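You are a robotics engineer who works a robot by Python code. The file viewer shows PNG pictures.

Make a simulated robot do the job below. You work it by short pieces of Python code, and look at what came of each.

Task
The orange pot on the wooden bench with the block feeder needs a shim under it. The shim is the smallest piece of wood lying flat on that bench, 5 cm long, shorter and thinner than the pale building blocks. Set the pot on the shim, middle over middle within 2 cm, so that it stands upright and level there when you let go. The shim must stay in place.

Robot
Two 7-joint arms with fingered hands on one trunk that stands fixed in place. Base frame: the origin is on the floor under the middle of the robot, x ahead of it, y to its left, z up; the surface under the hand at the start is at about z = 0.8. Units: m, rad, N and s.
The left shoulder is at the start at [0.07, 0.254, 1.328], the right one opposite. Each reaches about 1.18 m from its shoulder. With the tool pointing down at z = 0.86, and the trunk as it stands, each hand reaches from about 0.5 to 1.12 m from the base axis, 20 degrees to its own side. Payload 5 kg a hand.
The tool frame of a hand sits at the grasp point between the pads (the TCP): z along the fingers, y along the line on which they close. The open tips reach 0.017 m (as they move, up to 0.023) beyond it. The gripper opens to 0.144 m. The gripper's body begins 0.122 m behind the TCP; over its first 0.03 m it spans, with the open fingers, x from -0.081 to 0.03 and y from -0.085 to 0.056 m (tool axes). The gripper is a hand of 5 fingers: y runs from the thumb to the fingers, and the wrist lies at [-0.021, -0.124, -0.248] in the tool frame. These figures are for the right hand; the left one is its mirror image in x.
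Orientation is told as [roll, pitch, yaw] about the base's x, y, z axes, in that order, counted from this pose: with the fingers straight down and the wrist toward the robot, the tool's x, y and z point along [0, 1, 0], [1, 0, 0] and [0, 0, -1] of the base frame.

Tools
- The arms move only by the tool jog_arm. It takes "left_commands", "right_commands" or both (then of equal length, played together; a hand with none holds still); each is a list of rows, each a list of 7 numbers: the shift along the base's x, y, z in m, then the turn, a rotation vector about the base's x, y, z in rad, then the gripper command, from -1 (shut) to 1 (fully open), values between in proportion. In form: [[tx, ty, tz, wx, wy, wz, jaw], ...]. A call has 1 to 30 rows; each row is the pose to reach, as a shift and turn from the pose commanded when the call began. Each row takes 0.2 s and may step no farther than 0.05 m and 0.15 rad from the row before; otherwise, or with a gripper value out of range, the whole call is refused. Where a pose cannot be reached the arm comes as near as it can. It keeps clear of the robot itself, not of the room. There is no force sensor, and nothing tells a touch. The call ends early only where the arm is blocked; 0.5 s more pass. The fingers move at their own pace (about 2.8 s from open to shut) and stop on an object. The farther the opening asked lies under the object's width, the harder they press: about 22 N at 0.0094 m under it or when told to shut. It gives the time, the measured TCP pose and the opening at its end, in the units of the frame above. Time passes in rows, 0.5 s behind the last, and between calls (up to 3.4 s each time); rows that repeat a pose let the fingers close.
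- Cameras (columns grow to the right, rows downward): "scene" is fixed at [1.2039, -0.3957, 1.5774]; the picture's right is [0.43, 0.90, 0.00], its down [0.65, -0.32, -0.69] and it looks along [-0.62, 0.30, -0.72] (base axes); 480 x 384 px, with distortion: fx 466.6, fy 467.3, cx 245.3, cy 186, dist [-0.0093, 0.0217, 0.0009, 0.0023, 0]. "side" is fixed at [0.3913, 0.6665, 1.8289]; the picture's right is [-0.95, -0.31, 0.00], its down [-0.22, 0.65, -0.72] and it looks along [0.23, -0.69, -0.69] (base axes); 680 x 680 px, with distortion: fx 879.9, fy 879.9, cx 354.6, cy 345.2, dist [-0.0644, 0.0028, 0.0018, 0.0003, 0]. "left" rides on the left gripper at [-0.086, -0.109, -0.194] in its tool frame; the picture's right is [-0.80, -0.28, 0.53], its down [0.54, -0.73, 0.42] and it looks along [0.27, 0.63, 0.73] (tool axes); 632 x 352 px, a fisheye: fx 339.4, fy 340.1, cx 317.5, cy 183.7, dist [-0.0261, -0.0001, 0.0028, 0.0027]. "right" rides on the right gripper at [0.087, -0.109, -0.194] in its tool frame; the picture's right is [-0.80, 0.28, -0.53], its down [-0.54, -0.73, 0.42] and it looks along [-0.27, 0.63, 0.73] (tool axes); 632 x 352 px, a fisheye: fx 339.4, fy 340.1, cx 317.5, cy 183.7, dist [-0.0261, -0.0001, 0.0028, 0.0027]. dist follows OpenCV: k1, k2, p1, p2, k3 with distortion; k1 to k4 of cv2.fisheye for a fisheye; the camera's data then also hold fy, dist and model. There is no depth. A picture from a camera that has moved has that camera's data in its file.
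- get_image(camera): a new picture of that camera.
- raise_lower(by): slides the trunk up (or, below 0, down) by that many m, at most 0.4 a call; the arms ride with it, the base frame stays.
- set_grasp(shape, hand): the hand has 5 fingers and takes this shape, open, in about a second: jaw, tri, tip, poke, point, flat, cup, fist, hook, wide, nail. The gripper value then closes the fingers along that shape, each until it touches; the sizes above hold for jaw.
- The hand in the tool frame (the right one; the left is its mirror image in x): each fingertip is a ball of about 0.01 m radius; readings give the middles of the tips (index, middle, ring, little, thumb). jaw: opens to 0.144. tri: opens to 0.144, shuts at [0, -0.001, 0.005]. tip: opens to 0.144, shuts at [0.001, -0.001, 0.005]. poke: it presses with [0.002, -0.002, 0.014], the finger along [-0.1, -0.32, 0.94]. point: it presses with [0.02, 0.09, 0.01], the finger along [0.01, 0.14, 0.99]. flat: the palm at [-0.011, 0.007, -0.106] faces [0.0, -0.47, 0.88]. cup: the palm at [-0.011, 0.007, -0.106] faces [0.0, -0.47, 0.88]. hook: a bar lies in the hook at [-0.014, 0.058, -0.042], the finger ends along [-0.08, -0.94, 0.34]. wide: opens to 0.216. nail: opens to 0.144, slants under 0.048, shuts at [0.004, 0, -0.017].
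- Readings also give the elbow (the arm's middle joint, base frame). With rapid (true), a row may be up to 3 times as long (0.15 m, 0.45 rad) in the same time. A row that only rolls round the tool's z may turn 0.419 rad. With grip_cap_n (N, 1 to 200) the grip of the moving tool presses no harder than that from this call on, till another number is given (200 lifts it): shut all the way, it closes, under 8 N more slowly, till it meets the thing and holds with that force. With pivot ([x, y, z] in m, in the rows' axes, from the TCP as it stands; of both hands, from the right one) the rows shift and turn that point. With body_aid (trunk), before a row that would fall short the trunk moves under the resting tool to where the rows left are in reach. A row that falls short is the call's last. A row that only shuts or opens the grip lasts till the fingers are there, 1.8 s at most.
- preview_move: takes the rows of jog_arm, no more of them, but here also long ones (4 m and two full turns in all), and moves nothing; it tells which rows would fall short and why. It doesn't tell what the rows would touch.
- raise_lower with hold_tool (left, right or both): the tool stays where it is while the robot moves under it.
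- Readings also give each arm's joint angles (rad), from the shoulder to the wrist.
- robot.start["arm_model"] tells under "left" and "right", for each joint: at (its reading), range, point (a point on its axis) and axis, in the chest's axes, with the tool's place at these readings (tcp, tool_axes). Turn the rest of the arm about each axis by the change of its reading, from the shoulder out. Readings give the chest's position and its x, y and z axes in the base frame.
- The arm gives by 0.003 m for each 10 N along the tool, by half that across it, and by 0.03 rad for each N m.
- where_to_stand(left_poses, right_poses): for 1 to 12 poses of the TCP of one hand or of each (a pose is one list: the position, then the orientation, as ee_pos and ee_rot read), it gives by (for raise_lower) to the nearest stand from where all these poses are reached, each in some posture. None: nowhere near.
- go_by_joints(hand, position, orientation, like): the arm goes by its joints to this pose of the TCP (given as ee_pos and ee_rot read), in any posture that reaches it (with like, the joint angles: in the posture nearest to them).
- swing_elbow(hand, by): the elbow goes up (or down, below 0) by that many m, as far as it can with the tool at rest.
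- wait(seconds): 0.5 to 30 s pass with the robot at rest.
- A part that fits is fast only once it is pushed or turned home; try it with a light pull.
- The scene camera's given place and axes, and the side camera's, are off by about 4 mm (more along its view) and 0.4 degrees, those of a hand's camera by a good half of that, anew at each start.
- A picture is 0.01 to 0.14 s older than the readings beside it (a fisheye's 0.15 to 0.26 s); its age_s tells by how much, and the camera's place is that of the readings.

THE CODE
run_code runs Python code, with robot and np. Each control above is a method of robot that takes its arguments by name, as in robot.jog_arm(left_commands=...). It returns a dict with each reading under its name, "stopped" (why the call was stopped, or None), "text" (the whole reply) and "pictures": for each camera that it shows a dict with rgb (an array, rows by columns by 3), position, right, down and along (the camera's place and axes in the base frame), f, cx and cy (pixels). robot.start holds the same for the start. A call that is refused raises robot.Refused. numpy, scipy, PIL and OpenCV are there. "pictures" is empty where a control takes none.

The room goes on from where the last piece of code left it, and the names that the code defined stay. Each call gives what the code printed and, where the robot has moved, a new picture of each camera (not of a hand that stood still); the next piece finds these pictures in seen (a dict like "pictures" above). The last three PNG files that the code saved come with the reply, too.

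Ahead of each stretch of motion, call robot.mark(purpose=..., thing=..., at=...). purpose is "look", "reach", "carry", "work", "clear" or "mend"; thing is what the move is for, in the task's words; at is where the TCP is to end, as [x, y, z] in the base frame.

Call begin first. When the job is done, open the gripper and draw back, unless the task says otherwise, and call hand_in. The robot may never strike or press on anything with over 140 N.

Request:
begin()

```text
The code runs in /workdir/runs/start0.
t: 0.0
left_ee_pos: [0.8236, 0.1222, 1.069]
left_ee_rot: [0.003, 0.002, 0.001]
left_gripper_width: 0.1436
left_shape: jaw
left_fingertips: [[-0.009, 0.0814, 0.0054], [0.0158, 0.0823, 0.0059], [0.0393, 0.0826, -0.0003], [0.061, 0.0797, -0.0258], [-0.0003, -0.083, 0.0034]]
left_joint angles: [0.778, 0.11, -0.34, 1.745, 0.152, -1.829, 0.367]
left_elbow: [0.421, 0.2919, 1.018]
right_ee_pos: [0.5659, -0.4462, 1.0191]
right_ee_rot: [0.002, 0.0, 0.002]
right_gripper_width: 0.1435
right_shape: jaw
right_fingertips: [[0.0089, 0.0816, 0.0049], [-0.0173, 0.0819, 0.0065], [-0.039, 0.0828, 0.0002], [-0.0612, 0.0805, -0.0259], [0.0001, -0.0837, 0.0027]]
right_joint angles: [-0.101, 1.138, 0.19, 2.318, 0.918, -1.379, 0.604]
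right_elbow: [0.0883, -0.6805, 1.1368]
trunk travel left (down, up): [-0.425, 0.515]
chest position: [0.0075, -0.0031, 1.3266]
chest axes: [[1.0, 0.0002, -0.0048], [-0.0002, 1.0, 0.002], [0.0048, -0.002, 1.0]]
at 0 s; pictures: scene, right, left, side
```

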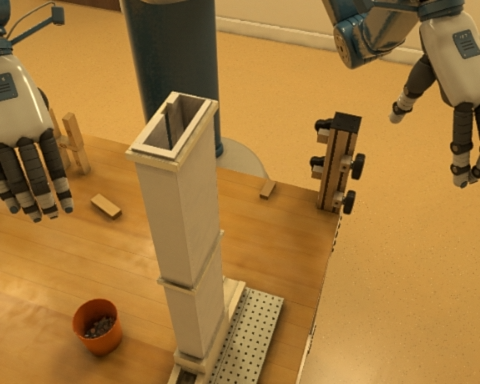

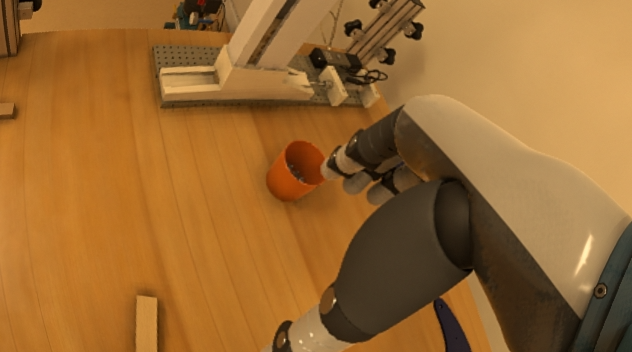

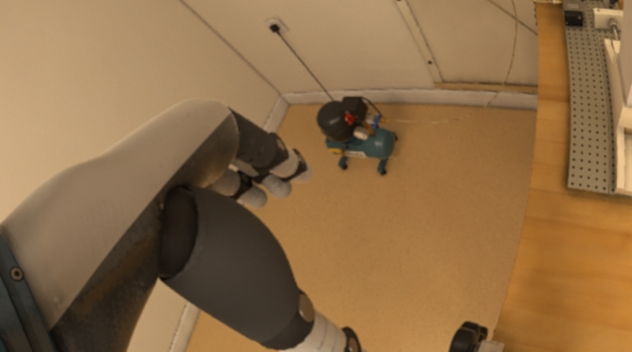

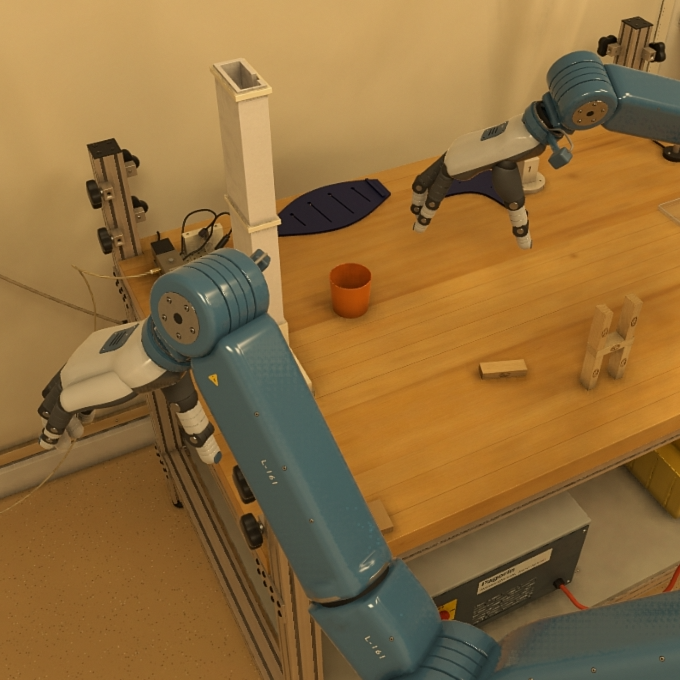

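```python
import cv2, numpy as np
from PIL import Image
S=robot.start
print(S.keys())
for k,v in S['pictures'].items():
    print(k,{a:(b if a!='rgb' else b.shape) for a,b in v.items()})
def crop(img,x0,y0,x1,y1,s,name):
    c=img[y0:y1,x0:x1]
    c=cv2.resize(c,None,fx=s,fy=s,interpolation=cv2.INTER_CUBIC)
    Image.fromarray(c).save(name)
P=S['pictures']
crop(P['scene']['rgb'],0,0,480,384,2.5,'a.png')
crop(P['side']['rgb'],280,180,680,580,2.5,'b.png')
crop(P['right']['rgb'],0,0,632,352,2,'c.png')
print(S['arm_model'])
```

```text
dict_keys(['stopped', 'text', 't', 'left_ee_pos', 'left_ee_rot', 'left_gripper_width', 'left_shape', 'left_fingertips', 'left_joint angles', 'left_elbow', 'right_ee_pos', 'right_ee_rot', 'right_gripper_width', 'right_shape', 'right_fingertips', 'right_joint angles', 'right_elbow', 'trunk travel left (down, up)', 'chest position', 'chest axes', 'pictures', 'arm_model'])
scene {'position': array([ 1.2039, -0.3957,  1.5774]), 'right': array([0.4345, 0.9007, 0.    ]), 'down': array([ 0.6529, -0.315 , -0.6888]), 'along': array([-0.6204,  0.2993, -0.7249]), 'f': 466.6, 'cx': 245.3, 'cy': 186.0, 'fy': 467.3, 'dist': array([-0.0093,  0.0217,  0.0009,  0.0023,  0.    ]), 'model': 'radial', 'age_s': 0.072, 'rgb': (384, 480, 3)}
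right {'position': array([ 0.4558, -0.3594,  1.2143]), 'right': array([ 0.285 , -0.7957,  0.5345]), 'down': array([-0.7242, -0.5441, -0.4237]), 'along': array([ 0.628 , -0.2663, -0.7313]), 'f': 339.4, 'cx': 317.5, 'cy': 183.7, 'fy': 340.1, 'dist': array([-0.0261, -0.0001,  0.0028,  0.0027]), 'model': 'fisheye', 'age_s': 0.232, 'rgb': (352, 632, 3)}
left {'position': array([0.7155, 0.0369, 1.2637]), 'right': array([-0.2841, -0.7955, -0.5352]), 'down': array([-0.7254,  0.5434, -0.4225]), 'along': array([ 0.6269,  0.2681, -0.7314]), 'f': 339.4, 'cx': 317.5, 'cy': 183.7, 'fy': 340.1, 'dist': array([-0.0261, -0.0001,  0.0028,  0.0027]), 'model': 'fisheye', 'age_s': 0.228, 'rgb': (352, 632, 3)}
side {'position': array([0.3913, 0.6665, 1.8289]), 'right': array([-0.9494, -0.3142,  0.    ]), 'down': array([-0.2165,  0.6542, -0.7246]), 'along': array([ 0.2277, -0.688 , -0.6891]), 'f': 879.9, 'cx': 354.6, 'cy': 345.2, 'fy': 879.9, 'dist': array([-0.0644,  0.0028,  0.0018,  0.0003,  0.    ]), 'model': 'radial', 'age_s': 0.086, 'rgb': (680, 680, 3)}
{'left': {'at': [0.77894, 0.10978, -0.33999, 1.74481, 0.15149, -1.82823, 0.36634], 'range': [[-1.15192, 2.96706], [-0.40143, 2.56563], [-2.56563, 2.56563], [0.03491, 2.51327], [-2.86234, 2.86234], [-2.00713, 2.00713], [-3.00197, 3.00197]], 'point': [[0.0636, 0.1743, 0.0004], [0.0636, 0.2563, 0.0002], [0.1621, 0.2715, -0.0986], [0.4164, 0.2954, -0.3068], [0.5225, 0.2496, -0.2233], [0.6875, 0.1485, -0.0022], [0.721, 0.1484, -0.0459]], 'axis': [[0.0, -1.0, 0.002], [0.7083, 0.0014, 0.7059], [-0.7017, -0.1082, 0.7043], [-0.1632, -0.9377, -0.3067], [-0.5616, 0.3439, -0.7525], [-0.2838, -0.9344, -0.2153], [-0.6086, 0.002, 0.7935]], 'slides': [False, False, False, False, False, False, False], 'tcp': [0.8139, 0.1266, -0.2493], 'tool_axes': [[-0.0005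, 1.0, -0.0029], [1.0, 0.0005, 0.0085], [0.0085, -0.0029, -1.0]]}, 'right': {'at': [-0.1014, 1.1383, 0.18954, 2.31832, 0.91839, -1.37864, 0.60441], 'range': [[-1.15192, 2.96706], [-0.40143, 2.56563], [-2.56563, 2.56563], [0.03491, 2.51327], [-2.86234, 2.86234], [-2.00713, 2.00713], [-3.00197, 3.00197]], 'point': [[0.0636, -0.1691, 0.0011], [0.0636, -0.2511, 0.0012], [0.0579, -0.3787, -0.0571], [0.0796, -0.6792, -0.1905], [0.2069, -0.6271, -0.1527], [0.4292, -0.4626, -0.0534], [0.4627, -0.4627, -0.0971]], 'axis': [[0.0, -1.0, 0.002], [-0.9953, 0.0002, 0.0965], [-0.0405, -0.9087, -0.4154], [-0.1015, -0.4099, 0.9065], [0.7565, 0.5599, 0.3379], [0.4517, -0.821, 0.349], [0.6086, -0.0025, -0.7935]], 'slides': [False, False, False, False, False, False, False], 'tcp': [0.5556, -0.4421, -0.3007], 'tool_axes': [[-0.001, 1.0, -0.0039], [1.0, 0.001, 0.0085], [0.0085, -0.0039, -1.0]]}}
at 0 s; pictures: a.png, b.png, c.png
```

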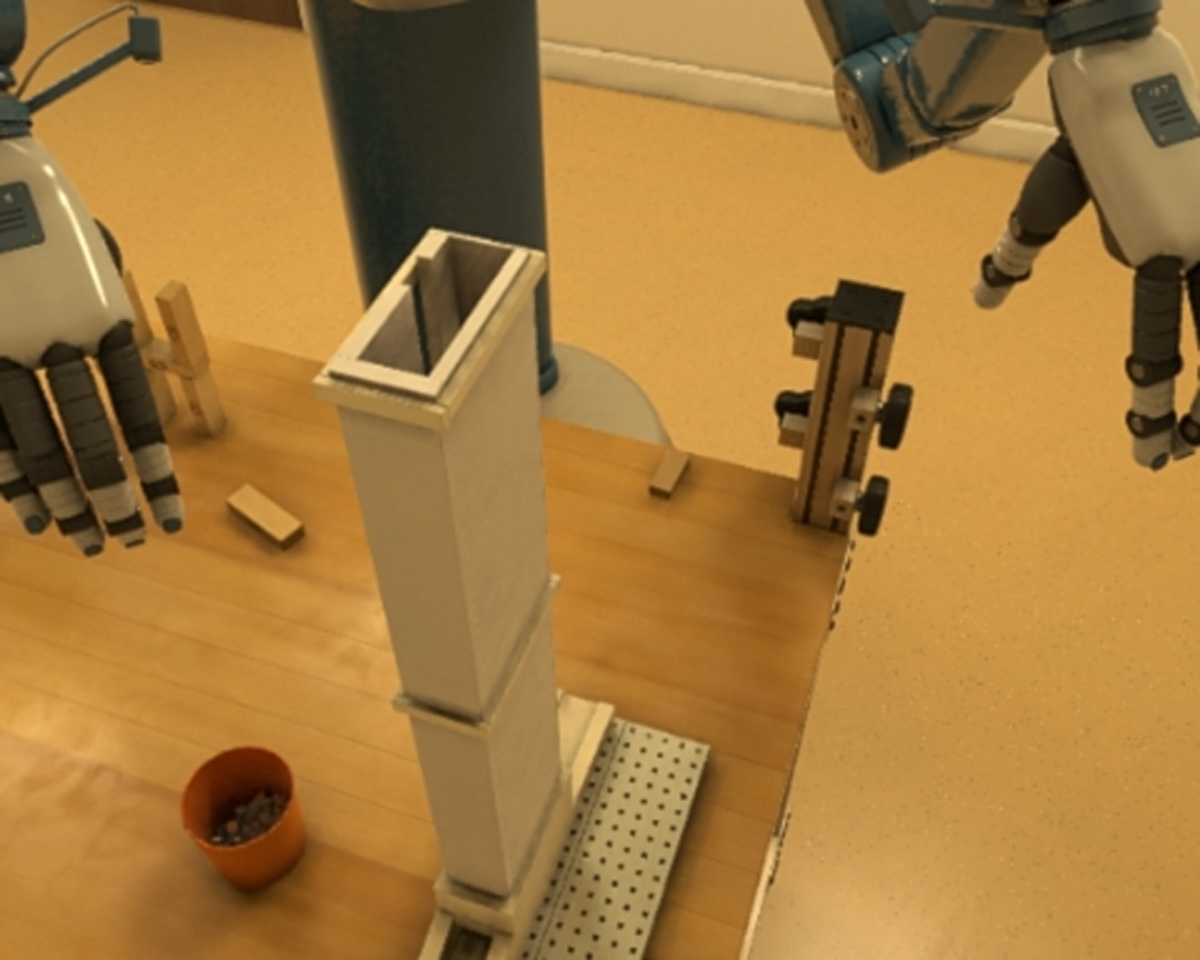

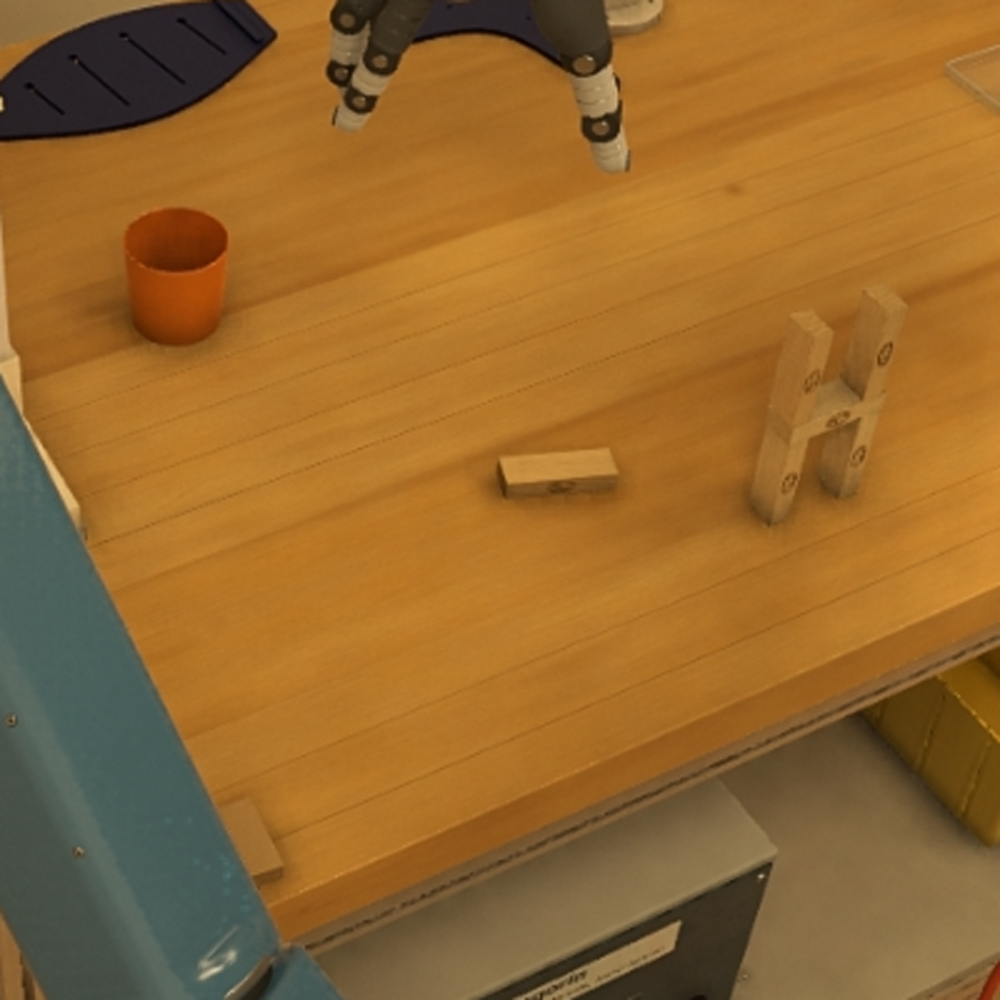

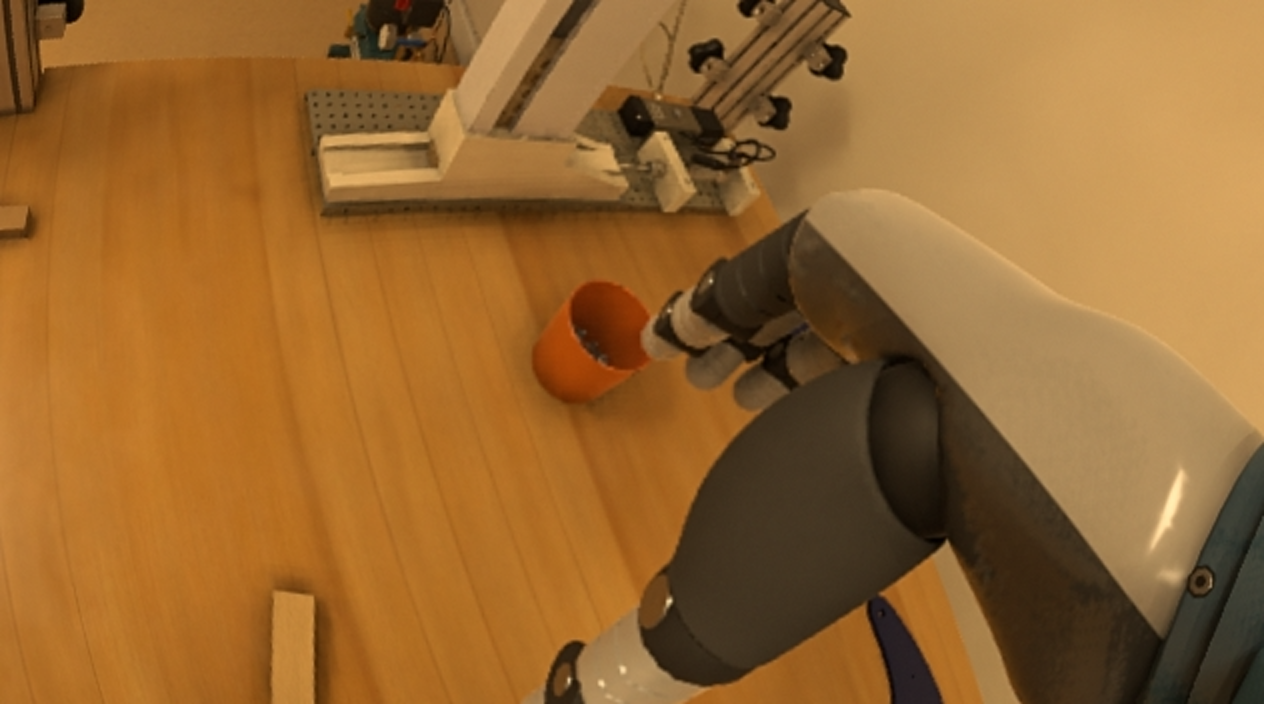

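```python
def K(c): return np.array([[c['f'],0,c['cx']],[0,c.get('fy',c['f']),c['cy']],[0,0,1]])
def Rm(c):
    R=np.array([c['right'],c['down'],c['along']]).T
    u,s,vt=np.linalg.svd(R); return u@vt
def ray(c,uv):
    p=np.array([[uv]],float)
    if c['model']=='fisheye':
        q=cv2.fisheye.undistortPoints(p,K(c),np.array(c['dist'],float))[0,0]
    else:
        q=cv2.undistortPoints(p,K(c),np.array(c['dist'],float))[0,0]
    d=Rm(c)@np.array([q[0],q[1],1]); return np.array(c['position']),d/np.linalg.norm(d)
def onz(c,uv,z):
    o,d=ray(c,uv); return o+d*(z-o[2])/d[2]
def proj(c,X):
    X=np.atleast_2d(np.array(X,float)); Xc=(X-c['position'])@Rm(c)
    if c['model']=='fisheye':
        r=np.hypot(Xc[:,0],Xc[:,1]); th=np.arctan2(r,Xc[:,2]); k=c['dist']
        thd=th*(1+k[0]*th**2+k[1]*th**4+k[2]*th**6+k[3]*th**8)
        return np.c_[c['f']*thd*Xc[:,0]/r+c['cx'],c['fy']*thd*Xc[:,1]/r+c['cy']]
    return cv2.projectPoints(Xc,np.zeros(3),np.zeros(3),K(c),np.array(c['dist'],float))[0][:,0]
def tri(obs):
    A=np.zeros((3,3));b=np.zeros(3);rs=[]
    for c,uv in obs:
        o,d=ray(c,uv);M=np.eye(3)-np.outer(d,d);A+=M;b+=M@o;rs.append((o,M))
    X=np.linalg.solve(A,b); return X,[np.linalg.norm(M@(X-o)) for o,M in rs]
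def zoom(img,x0,y0,x1,y1,s,step=10,pts=None):
    c=cv2.resize(img[y0:y1,x0:x1],None,fx=s,fy=s,interpolation=cv2.INTER_CUBIC).copy()
    for x in range((x0//step+1)*step,x1,step):
        X=int((x-x0+0.5)*s); cv2.line(c,(X,0),(X,8),(0,0,255),1); cv2.putText(c,str(x),(X-12,20),0,0.4,(0,0,255),1)
    for y in range((y0//step+1)*step,y1,step):
        Y=int((y-y0+0.5)*s); cv2.line(c,(0,Y),(8,Y),(0,0,255),1); cv2.putText(c,str(y),(10,Y+4),0,0.4,(0,0,255),1)
    if pts is not None:
        for p in pts:
            cv2.circle(c,(int(round((p[0]-x0+0.5)*s)),int(round((p[1]-y0+0.5)*s))),1,(0,255,255),-1)
    return c
def save(name,*ims):
    h=max(i.shape[0] for i in ims)
    Image.fromarray(np.hstack([np.pad(i,((0,h-i.shape[0]),(0,4),(0,0))) for i in ims])).save(name)
save('a.png',zoom(P['scene']['rgb'],245,168,295,212,12),zoom(P['side']['rgb'],360,490,410,540,10),zoom(P['right']['rgb'],0,90,30,130,12))
save('b.png',zoom(P['scene']['rgb'],62,290,132,365,8),zoom(P['side']['rgb'],320,255,382,327,8),zoom(P['right']['rgb'],258,132,332,210,8))
save('c.png',zoom(P['scene']['rgb'],80,185,130,230,10),zoom(P['side']['rgb'],470,345,535,390,10),zoom(P['right']['rgb'],120,285,175,352,8))
```

```text
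at 0 s; pictures: a.png, b.png, c.png
```

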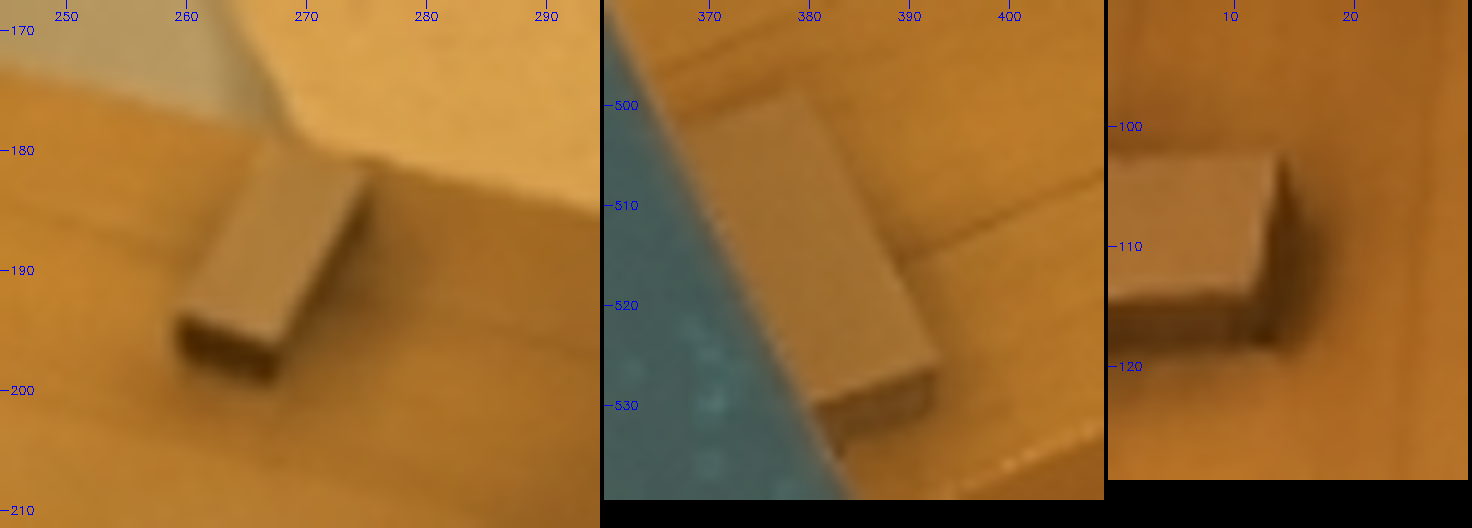

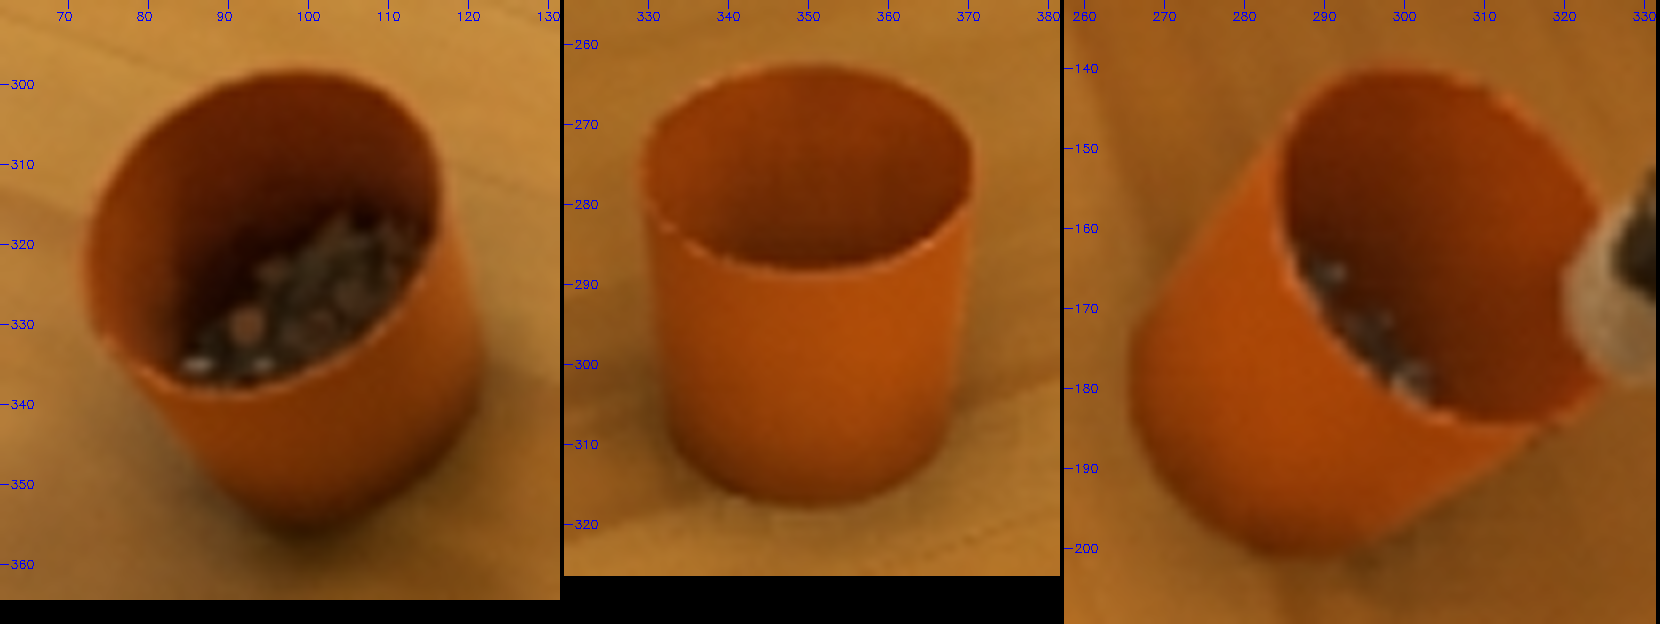

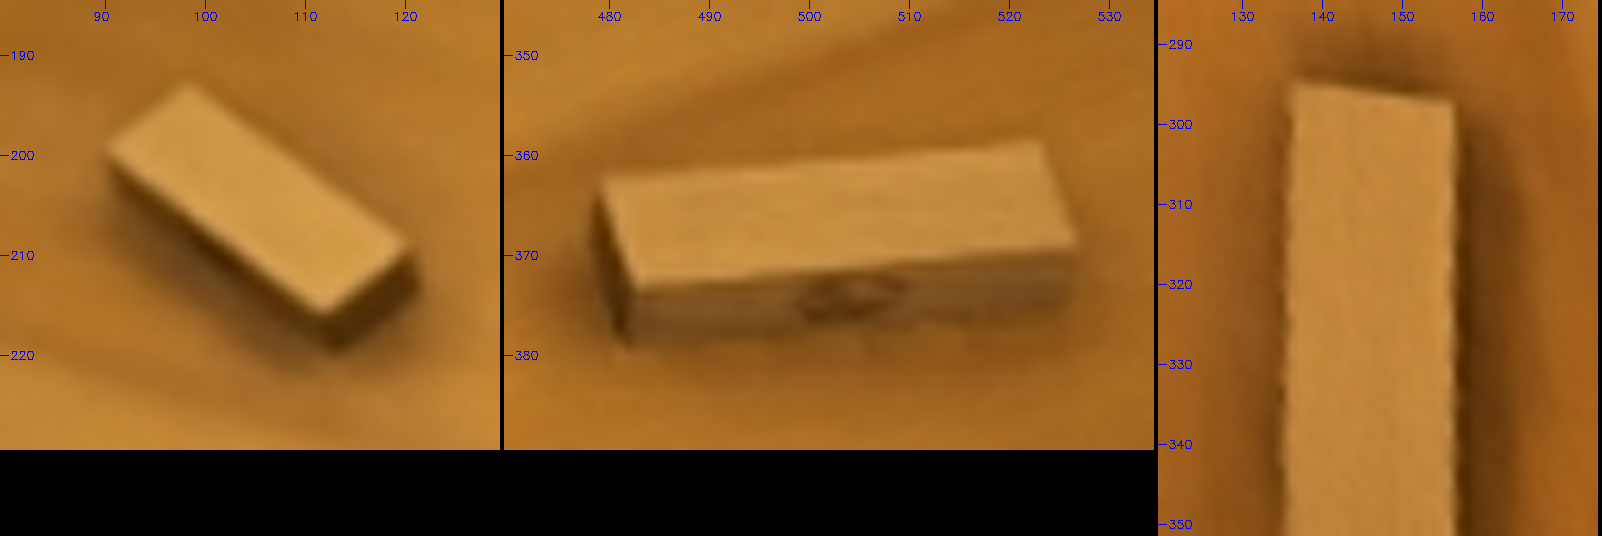

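```python
sc,sd,rc=P['scene'],P['side'],P['right']
print('shim far -y',tri([(sc,(259.3,193.7)),(sd,(379,498.3)),(rc,(11.7,113.7))]))
print('shim far -y sc sd',tri([(sc,(259.3,193.7)),(sd,(379,498.3))]))
print('shim near -y',tri([(sc,(267.5,178.5)),(sd,(393.3,526))]))
print('shim far +y',tri([(sc,(267.6,196)),(rc,(14,102.4))]))
print('shim far -y bottom',tri([(sc,(259.5,197.3)),(rc,(13.5,118.5))]))
for n,o in dict(a=[(sc,(120.7,209)),(sd,(482.7,373.2)),(rc,(136.3,294.7))],b=[(sc,(111.8,215.8)),(sd,(479.2,362.2)),(rc,(156.5,297.3))],c=[(sc,(90,199.3)),(sd,(523.3,358.5))],d=[(sc,(98.5,192.7)),(sd,(526.8,369))]).items():
    print(n,tri(o))
print('pot rim centre',tri([(sc,(94.6,318.3)),(sd,(350,275.7)),(rc,(305,162))]))
```

```text
shim far -y (array([ 0.59389935, -0.06348901,  0.81558789]), [np.float64(0.005858031143211066), np.float64(0.004847937270772893), np.float64(0.004345000615545066)])
shim far -y sc sd (array([ 0.59149401, -0.0613421 ,  0.81608855]), [np.float64(0.004674101671586403), np.float64(0.004674101671586359)])
shim near -y (array([ 0.55847141, -0.02300881,  0.81631413]), [np.float64(0.005279079832677481), np.float64(0.0052790798326774685)])
shim far +y (array([ 0.60871408, -0.05669548,  0.82336207]), [np.float64(0.0029315965869419814), np.float64(0.0029315965869418804)])
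shim far -y bottom (array([ 0.59497805, -0.06910855,  0.81175263]), [np.float64(0.0027039119271588755), np.float64(0.002703911927158982)])
a (array([ 0.50798934, -0.35071619,  0.82044815]), [np.float64(0.005674539357031895), np.float64(0.005438307888822267), np.float64(0.0035878896384663253)])
b (array([ 0.51847305, -0.37261477,  0.82118338]), [np.float64(0.005403213870031859), np.float64(0.005188976489004171), np.float64(0.00298341999491543)])
c (array([ 0.44934388, -0.40346326,  0.81990593]), [np.float64(0.004674403097263566), np.float64(0.004674403097263443)])
d (array([ 0.43905914, -0.38164465,  0.82013708]), [np.float64(0.005401473269236787), np.float64(0.00540147326923677)])
pot rim centre (array([ 0.76744273, -0.45487665,  0.8736553 ]), [np.float64(0.004771828814806332), np.float64(0.0043770677718643755), np.float64(0.000665133300542193)])
at 0 s; pictures: none, as the robot has not moved
```

```python
save('a.png',zoom(sc['rgb'],300,100,380,230,6),zoom(sc['rgb'],115,80,230,180,6))
save('b.png',zoom(sd['rgb'],200,50,285,110,8),zoom(sd['rgb'],215,440,315,600,5))
def tipsW(r,side):
    from scipy.spatial.transform import Rotation as Ro
    R0=np.array([[0,1,0],[1,0,0],[0,0,-1]]).T
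    R=Ro.from_euler('xyz',r[side+'_ee_rot']).as_matrix()@R0
    return np.array(r[side+'_ee_pos'])+np.array(r[side+'_fingertips'])@R.T
tr,tl=tipsW(S,'right'),tipsW(S,'left')
save('c.png',zoom(sc['rgb'],0,170,85,235,6,pts=proj(sc,tr)),zoom(sc['rgb'],380,95,480,195,4,pts=proj(sc,tl)),zoom(sd['rgb'],400,180,545,260,4,pts=proj(sd,tr)))
print(proj(sc,tr),proj(sc,tl),proj(sd,tr),proj(sd,tl),proj(rc,tr))
```

```text
[[ 70.18620087 209.7670736 ]
 [ 53.76097421 216.10186559]
 [ 38.41762713 218.61944978]
 [ 17.34512101 211.47715397]
 [ 46.47389149 147.86424015]] [[461.58450635 185.14448735]
 [474.26416896 180.63496017]
 [487.40620078 173.17099365]
 [503.00800786 155.65061265]
 [397.43957885 121.04310061]] [[420.54256588 226.08981676]
 [424.57756694 217.70767663]
 [427.70899755 206.93826508]
 [433.52415511 186.17831702]
 [526.10532817 241.81396166]] [[ 86.90104927 414.95313313]
 [ 75.22230731 430.22858748]
 [ 62.90221756 441.44092783]
 [ 49.27400089 441.28285763]
 [210.88793802 453.68967181]] [[328.74827887 169.81691362]
 [351.33516189 187.08511423]
 [374.46044809 196.62638129]
 [412.35109404 200.18910852]
 [269.99572055 366.65277879]]
at 0 s; pictures: a.png, b.png, c.png
```

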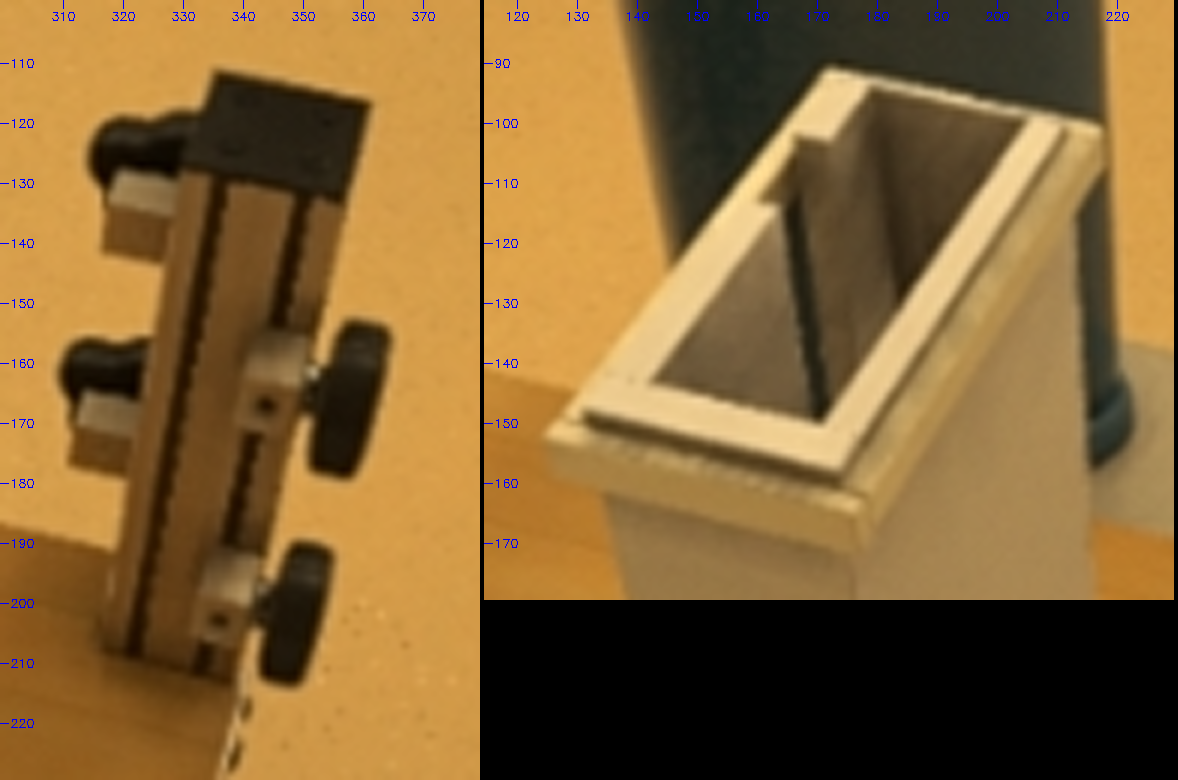

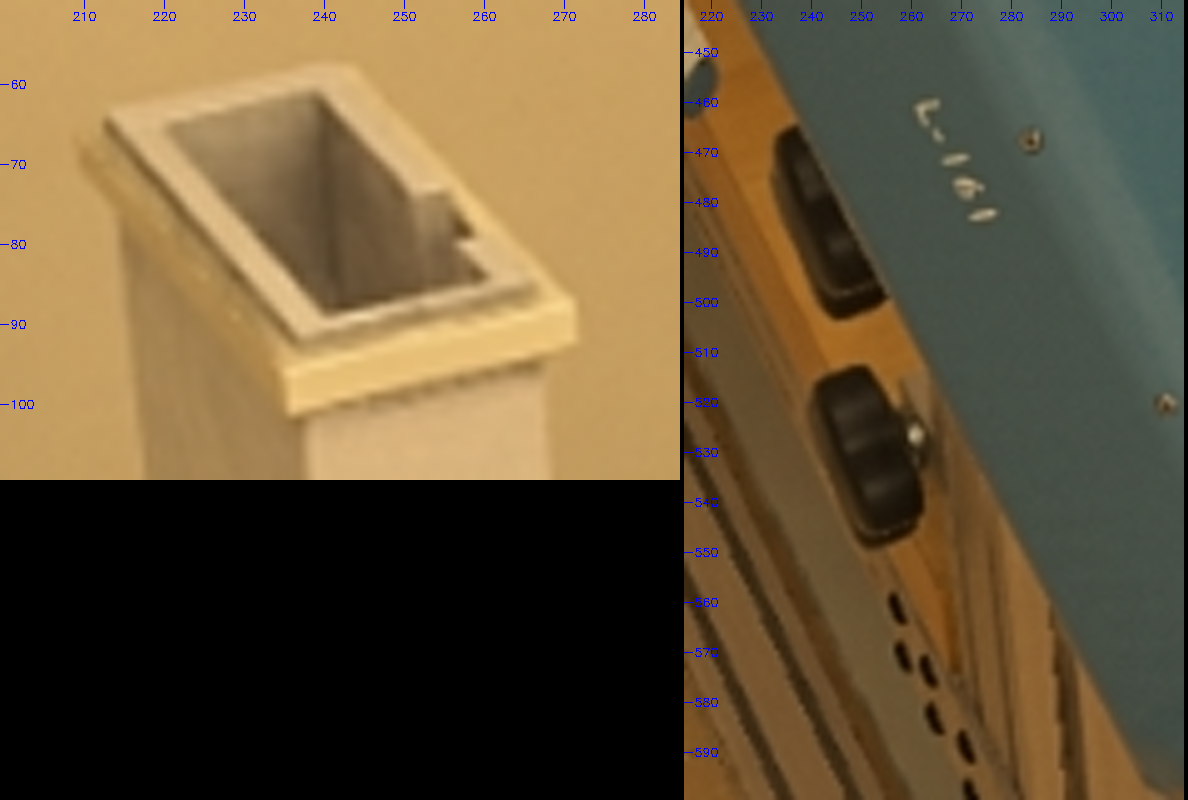

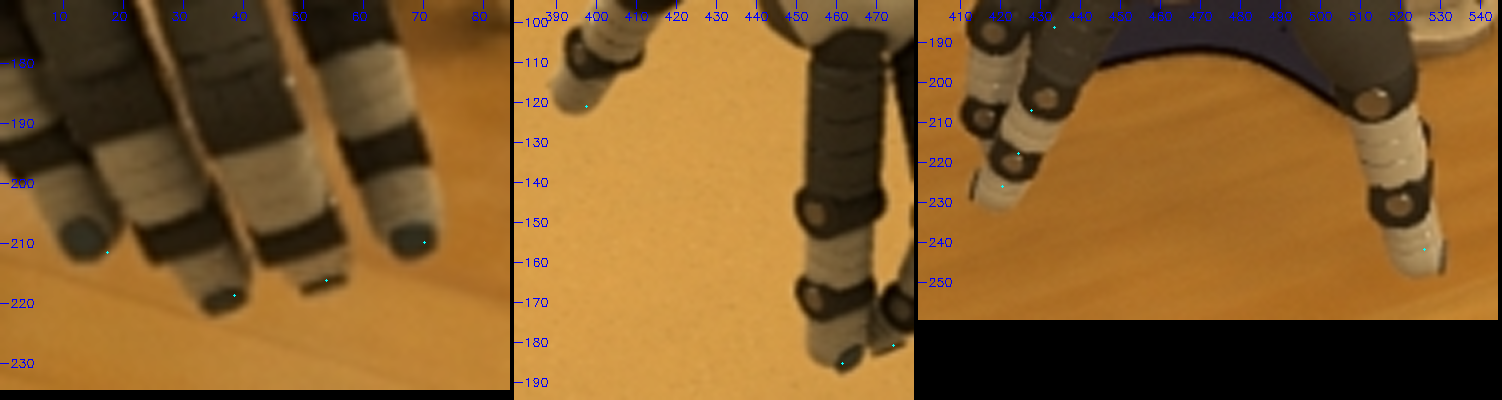

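```python
from scipy.optimize import least_squares
from scipy.spatial.transform import Rotation as Ro
def adj(c,p):
    d=dict(c);R=Rm(c)@Ro.from_rotvec(p[3:]).as_matrix()
    d['position']=np.array(c['position'])+Rm(c)@p[:3];d['right'],d['down'],d['along']=R.T;return d
cams0=dict(sc=sc,sd=sd,rc=rc,lc=P['left'])
pts={
 's1':dict(sc=(259.3,193.7),sd=(379,498.3),rc=(11.7,113.7)),
 's2':dict(sc=(267.5,178.5),sd=(393.3,526)),
 's3':dict(sc=(267.6,196),rc=(14,102.4)),
 'a':dict(sc=(120.7,209),sd=(482.7,373.2),rc=(136.3,294.7)),
 'b':dict(sc=(111.8,215.8),sd=(479.2,362.2),rc=(156.5,297.3)),
 'c':dict(sc=(90,199.3),sd=(523.3,358.5)),
 'd':dict(sc=(98.5,192.7),sd=(526.8,369)),
 'f1':dict(sc=(142,143),sd=(239.3,60.8)),
 'f2':dict(sc=(171,150),sd=(220,65.2)),
 'f3':dict(sc=(205,99),sd=(240.5,88.5)),
 'f4':dict(sc=(178.5,94),sd=(260.5,84)),
 'rim':dict(sc=(94.6,318.3),sd=(350,275.7)),
}
known=[('sc',tr[0],(68.3,207.5)),('sc',tr[1],(52,214)),('sc',tr[2],(36,217)),('sc',tr[3],(14,208.3)),('sc',tl[0],(459,181)),('sc',tl[4],(394.5,117.3)),
 ('sd',tr[0],(419,226.5)),('sd',tr[4],(525.3,243)),('rc',tr[0],(329.5,169.3))]
names=list(pts)
X0=np.array([tri([(cams0[k],uv) for k,uv in pts[n].items()])[0] for n in names])
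cn=['sc','sd','rc']
def unpack(x):
    return {k:adj(cams0[k],x[6*i:6*i+6]) for i,k in enumerate(cn)},x[18:].reshape(-1,3)
def res(x):
    C,X=unpack(x);r=[]
    for i,k in enumerate(cn):
        s=0.55 if k=='rc' else 1
        r+=list(x[6*i:6*i+3]/(s*np.array([.003,.003,.005])))+list(x[6*i+3:6*i+6]/(s*0.005))
    for n,Xi in zip(names,X):
        for k,uv in pts[n].items(): r+=list((proj(C[k],Xi)[0]-uv)/0.5)
    for k,Xi,uv in known: r+=list((proj(C[k],Xi)[0]-uv)/1.2)
    ix=names.index
    r+=[(X[ix(n)][2]-X[ix('a')][2])/0.0003 for n in 'bcd']+[(X[ix(n)][2]-X[ix('s1')][2])/0.0003 for n in ['s2','s3']]
    return np.array(r)
o=least_squares(res,np.r_[np.zeros(18),X0.ravel()],x_scale=0.003)
C,X=unpack(o.x);np.set_printoptions(precision=4,suppress=True)
print(o.cost,o.x[:18].reshape(3,6));scadj,sdadj,rcadj=o.x[:18].reshape(3,6)
for n,Xi in zip(names,X):print(n,Xi)
print(np.round(o.fun,1))
zb=0.805
print('post base',[onz(C['sc'],uv,zb) for uv in [(318,208),(338,213)]])
for z in [0.95,0.97,0.99,1.0]: print(z,[onz(C['sc'],uv,z) for uv in [(330,127.5),(356,133),(335,111),(361,116.5)]])
print('feeder base',[onz(C['rc'],uv,zb) for uv in [(161,107),(152,46),(365,106)]])
print('tower',[onz(C['sd'],uv,zb) for uv in [(589,387),(617,376)]])
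```

```text
6.035384994294953 [[ 0.0008  0.0013  0.0003 -0.0051  0.0039  0.0025]
 [ 0.0001 -0.0001  0.0024  0.0019  0.0011  0.0009]
 [-0.0005  0.0006 -0.0038 -0.0009 -0.0014 -0.0001]]
s1 [ 0.5949 -0.0625  0.814 ]
s2 [ 0.5622 -0.0241  0.814 ]
s3 [ 0.6097 -0.0497  0.814 ]
a [ 0.5083 -0.3504  0.8181]
b [ 0.5187 -0.3725  0.8181]
c [ 0.4515 -0.4036  0.8181]
d [ 0.4414 -0.3817  0.8181]
f1 [ 0.8854 -0.3411  1.3012]
f2 [ 0.905 -0.321  1.301]
f3 [ 0.8509 -0.2663  1.3022]
f4 [ 0.8317 -0.2866  1.3019]
rim [ 0.769  -0.4565  0.8721]
[ 0.3  0.4  0.1 -1.   0.8  0.5  0.  -0.   0.5  0.4  0.2  0.2 -0.3  0.3
 -1.4 -0.3 -0.5 -0.1 -0.2 -0.3 -0.2  0.2  0.2  0.1  0.3  0.1  0.2 -0.1
 -0.3  0.3 -0.2 -0.2  0.2 -0.1 -0.3 -0.8 -0.4  0.2  0.2  0.1 -0.1  0.2
  0.1  0.1 -0.4 -0.1 -0.2  0.3  0.3  0.4  0.3 -0.1  0.2  0.1  0.2 -0.2
 -0.2 -0.1 -0.3  0.2 -0.2 -0.1 -0.2  0.2  0.2  0.2  0.3 -0.2  0.3  0.2
  0.3 -0.2 -0.5 -0.4 -0.7 -0.5 -0.2 -0.9  0.5  0.5 -0.1  0.3  0.4  0.2
  0.4  0.9 -0.1  0.2  0.1 -0.2  0.1  0.   0.  -0.  -0. ]
post base [array([0.6813, 0.0369, 0.805 ]), array([0.7121, 0.068 , 0.805 ])]
0.95 [array([0.6026, 0.0961, 0.95  ]), array([0.6409, 0.1346, 0.95  ]), array([0.5603, 0.1366, 0.95  ]), array([0.6006, 0.176 , 0.95  ])]
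0.97 [array([0.6218, 0.0805, 0.97  ]), array([0.6589, 0.1177, 0.97  ]), array([0.5809, 0.1196, 0.97  ]), array([0.6199, 0.1578, 0.97  ])]
0.99 [array([0.6411, 0.0648, 0.99  ]), array([0.6769, 0.1008, 0.99  ]), array([0.6015, 0.1026, 0.99  ]), array([0.6392, 0.1395, 0.99  ])]
1.0 [array([0.6507, 0.0569, 1.    ]), array([0.6859, 0.0923, 1.    ]), array([0.6118, 0.0941, 1.    ]), array([0.6489, 0.1304, 1.    ])]
feeder base [array([ 0.7558, -0.2317,  0.805 ]), array([ 0.8502, -0.1372,  0.805 ]), array([ 1.0726, -0.545 ,  0.805 ])]
tower [array([ 0.3389, -0.3859,  0.805 ]), array([ 0.2981, -0.4255,  0.805 ])]
at 0 s; pictures: none, as the robot has not moved
```

```python
def circ(cx,cy,z,r,n=90):
    a=np.linspace(0,2*np.pi,n,endpoint=False);return np.c_[cx+r*np.cos(a),cy+r*np.sin(a),np.full(n,z)]
def px(x0,y0,s,L,off=0): return [((x-off)/s+x0-0.5,y/s+y0-0.5) for x,y in L]
rimobs={'sc':px(62,290,8,[(300,69),(200,95),(120,170),(86,260),(100,335),(160,385),(230,398),(330,365),(410,290),(443,200),(420,125),(370,82)]),
 'sd':px(320,255,8,[(810,63),(720,78),(660,118),(640,170),(665,225),(730,265),(810,278),(900,263),(955,222),(975,165),(950,110),(890,75)],564),
 'rc':px(258,132,8,[(1400,67),(1330,88),(1283,145),(1278,220),(1310,310),(1380,385),(1460,422),(1530,426),(1590,200),(1540,130),(1480,88)],1064)}
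def dist2curve(p,Q):
    A=Q;B=np.roll(Q,-1,0);t=np.clip(((p-A)*(B-A)).sum(1)/((B-A)**2).sum(1),0,1);return np.min(np.linalg.norm(A+t[:,None]*(B-A)-p,axis=1))
def rr(x): 
    return [dist2curve(np.array(p),proj(C[k],circ(*x))) for k in rimobs for p in rimobs[k]]
o=least_squares(rr,[0.769,-0.4565,0.872,0.035],x_scale=0.001);print(o.x,np.round(o.fun,1))
pot=o.x
cc=np.vstack([circ(*pot,40),circ(pot[0],pot[1],0.804,0.027,40),circ(pot[0],pot[1],0.812,0.030,40)])
save('b.png',zoom(sc['rgb'],62,290,132,365,8,pts=proj(C['sc'],cc)),zoom(sd['rgb'],320,255,382,327,8,pts=proj(C['sd'],cc)),zoom(rc['rgb'],258,132,332,210,8,pts=proj(C['rc'],cc)))
p0=np.array(S['right_ee_pos'])
for yaw2 in [-0.3,-0.6,-0.85]:
    rows=[list(np.array([0.769,-0.4565,0.93])-p0)+[0,0,-0.3,0.5],list(np.array([0.769,-0.4565,0.85])-p0)+[0,0,-0.3,0.5],list(np.array([0.769,-0.4565,0.91])-p0)+[0,0,-0.3,0.5],
      list(np.array([0.63,-0.3,0.91])-p0)+[0,0,-0.3,0.5],list(np.array([0.586,-0.037,0.91])-p0)+[0,0,yaw2,0.5],list(np.array([0.586,-0.037,0.86])-p0)+[0,0,yaw2,0.5]]
    print(yaw2,robot.preview_move(right_commands=rows)['text'])
```

```text
[ 0.7687 -0.4561  0.8728  0.0361] [0.2 0.3 0.2 0.  0.4 0.2 0.2 0.5 0.7 0.3 0.2 0.2 0.1 0.3 0.4 0.3 0.2 0.4
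 0.4 0.6 0.  0.3 0.1 0.2 0.2 0.2 0.  0.1 0.1 0.  0.4 0.5 0.8 0.1 0.1]
-0.3 every row is in reach
right fingertips at the last pose, as now bent (base frame): [[0.664, -0.051, 0.856], [0.658, -0.076, 0.855], [0.652, -0.098, 0.861], [0.643, -0.118, 0.887], [0.505, -0.012, 0.858]]
-0.6 every row is in reach
right fingertips at the last pose, as now bent (base frame): [[0.656, -0.074, 0.856], [0.643, -0.096, 0.855], [0.631, -0.115, 0.861], [0.616, -0.132, 0.887], [0.516, 0.011, 0.858]]
-0.85 every row is in reach
right fingertips at the last pose, as now bent (base frame): [[0.644, -0.091, 0.856], [0.626, -0.108, 0.855], [0.61, -0.124, 0.861], [0.591, -0.136, 0.887], [0.529, 0.026, 0.858]]
at 0 s; pictures: scene, side, b.png
```

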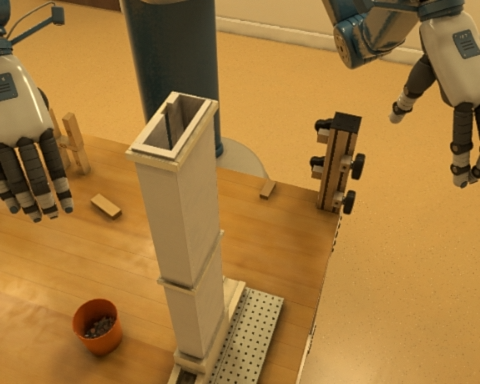

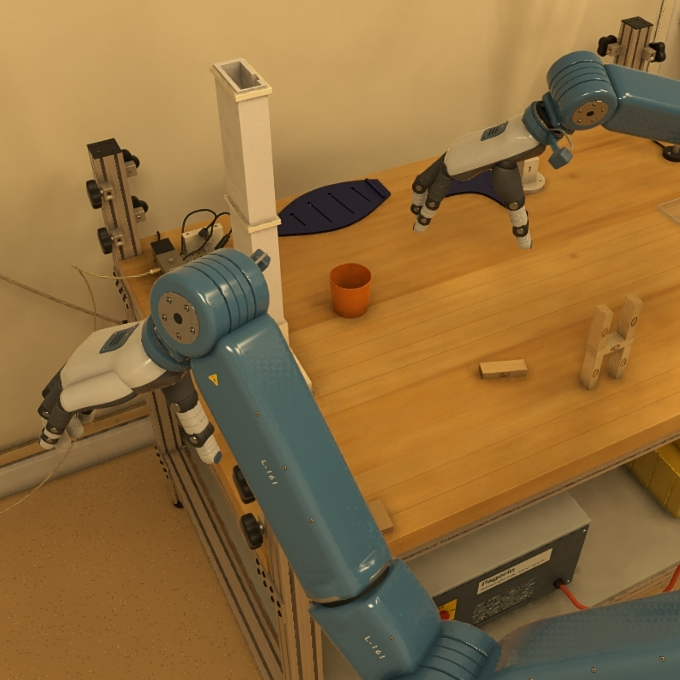

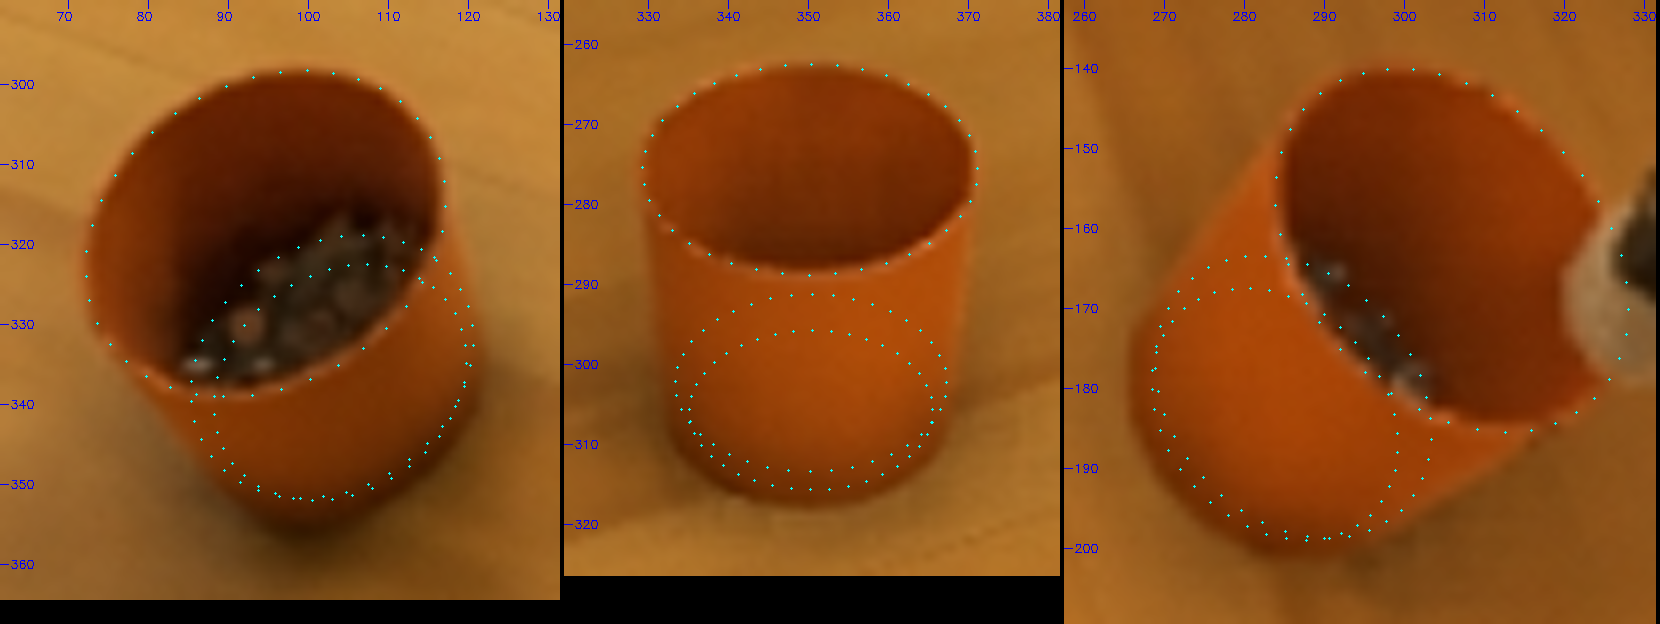

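```python
R0=np.array([[0,1,0],[1,0,0],[0,0,-1]]).T
def toolR(r,side='right'): return Ro.from_euler('xyz',r[side+'_ee_rot']).as_matrix()@R0
def show(r):
    for k in ['stopped','t','right_ee_pos','right_ee_rot','right_gripper_width','right_fingertips','right_joint angles','right_elbow']: print(k,r[k])
cmd=dict(p=np.array(S['right_ee_pos']),R=Ro.from_euler('xyz',[0,0,0]),g=1.0)
def mkrows(ps,Rs,gs):
    return [list(map(float,np.r_[np.array(p)-cmd['p'],(R*cmd['R'].inv()).as_rotvec(),g])) for p,R,g in zip(ps,Rs,gs)]
def play(ps,Rs,gs,**kw):
    r=robot.jog_arm(right_commands=mkrows(ps,Rs,gs),**kw)
    cmd.update(p=np.array(ps[-1]),R=Rs[-1],g=gs[-1]);return r
def ease(n):
    t=np.arange(1,n+1)/n;return 0.5-0.5*np.cos(np.pi*t)
def bez(ctrl,s):
    c=[np.array(q,float) for q in ctrl]
    while len(c)>1: c=[a+(b-a)*s for a,b in zip(c[:-1],c[1:])]
    return c[0]
def path(ctrl,R1,g1,n):
    s=ease(n);rv=(R1*cmd['R'].inv()).as_rotvec()
    return [bez([cmd['p']]+list(ctrl),u) for u in s],[Ro.from_rotvec(rv*u)*cmd['R'] for u in s],[cmd['g']+(g1-cmd['g'])*u for u in s]
robot.mark(purpose='reach',thing='the orange pot',at=[0.769,-0.456,0.852])
r=robot.set_grasp(shape='tri',hand='right');show(r)
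```

```text
stopped None
t 0.9
right_ee_pos [0.5656, -0.4471, 1.0187]
right_ee_rot [0.002, 0.0, 0.0]
right_gripper_width 0.1422
right_fingertips [[0.012, 0.0807, 0.0051], [-0.0133, 0.0819, 0.0063], [-0.0365, -0.01, -0.0704], [-0.0518, -0.0127, -0.0791], [0.0001, -0.0837, 0.0027]]
right_joint angles [-0.103, 1.138, 0.19, 2.32, 0.918, -1.379, 0.606]
right_elbow [0.0883, -0.6805, 1.1368]
at 1 s; pictures: scene, side
```

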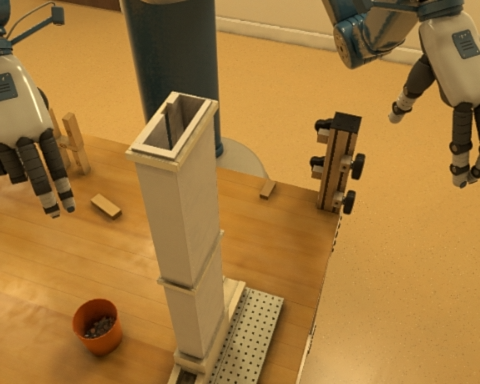

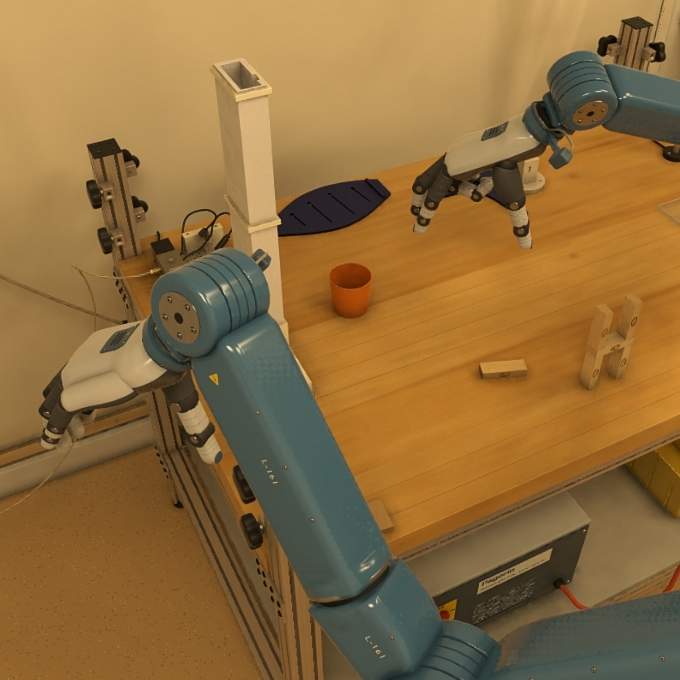

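```python
Rg=Ro.from_euler('z',-0.35)
ps,Rs,gs=path([[0.72,-0.455,1.0],[0.7687,-0.4561,0.97],[0.7687,-0.4561,0.91]],Rg,0.5,11)
print(np.round(np.linalg.norm(np.diff([cmd['p']]+ps,axis=0),axis=1),3))
r=play(ps,Rs,gs);show(r)
```

```text
[0.009 0.026 0.037 0.04  0.037 0.031 0.024 0.019 0.015 0.01  0.004]
stopped None
t 4.3
right_ee_pos [0.7664, -0.457, 0.9127]
right_ee_rot [0.004, -0.003, -0.35]
right_gripper_width 0.1087
right_fingertips [[0.0118, 0.0636, 0.0062], [-0.0133, 0.0648, 0.0053], [-0.0343, -0.0098, -0.0788], [-0.052, -0.0123, -0.0872], [-0.0003, -0.0652, 0.0037]]
right_joint angles [0.456, 0.799, -0.349, 1.801, 0.482, -1.424, 0.738]
right_elbow [0.2454, -0.5812, 1.0402]
at 4 s; pictures: scene, right, side
```

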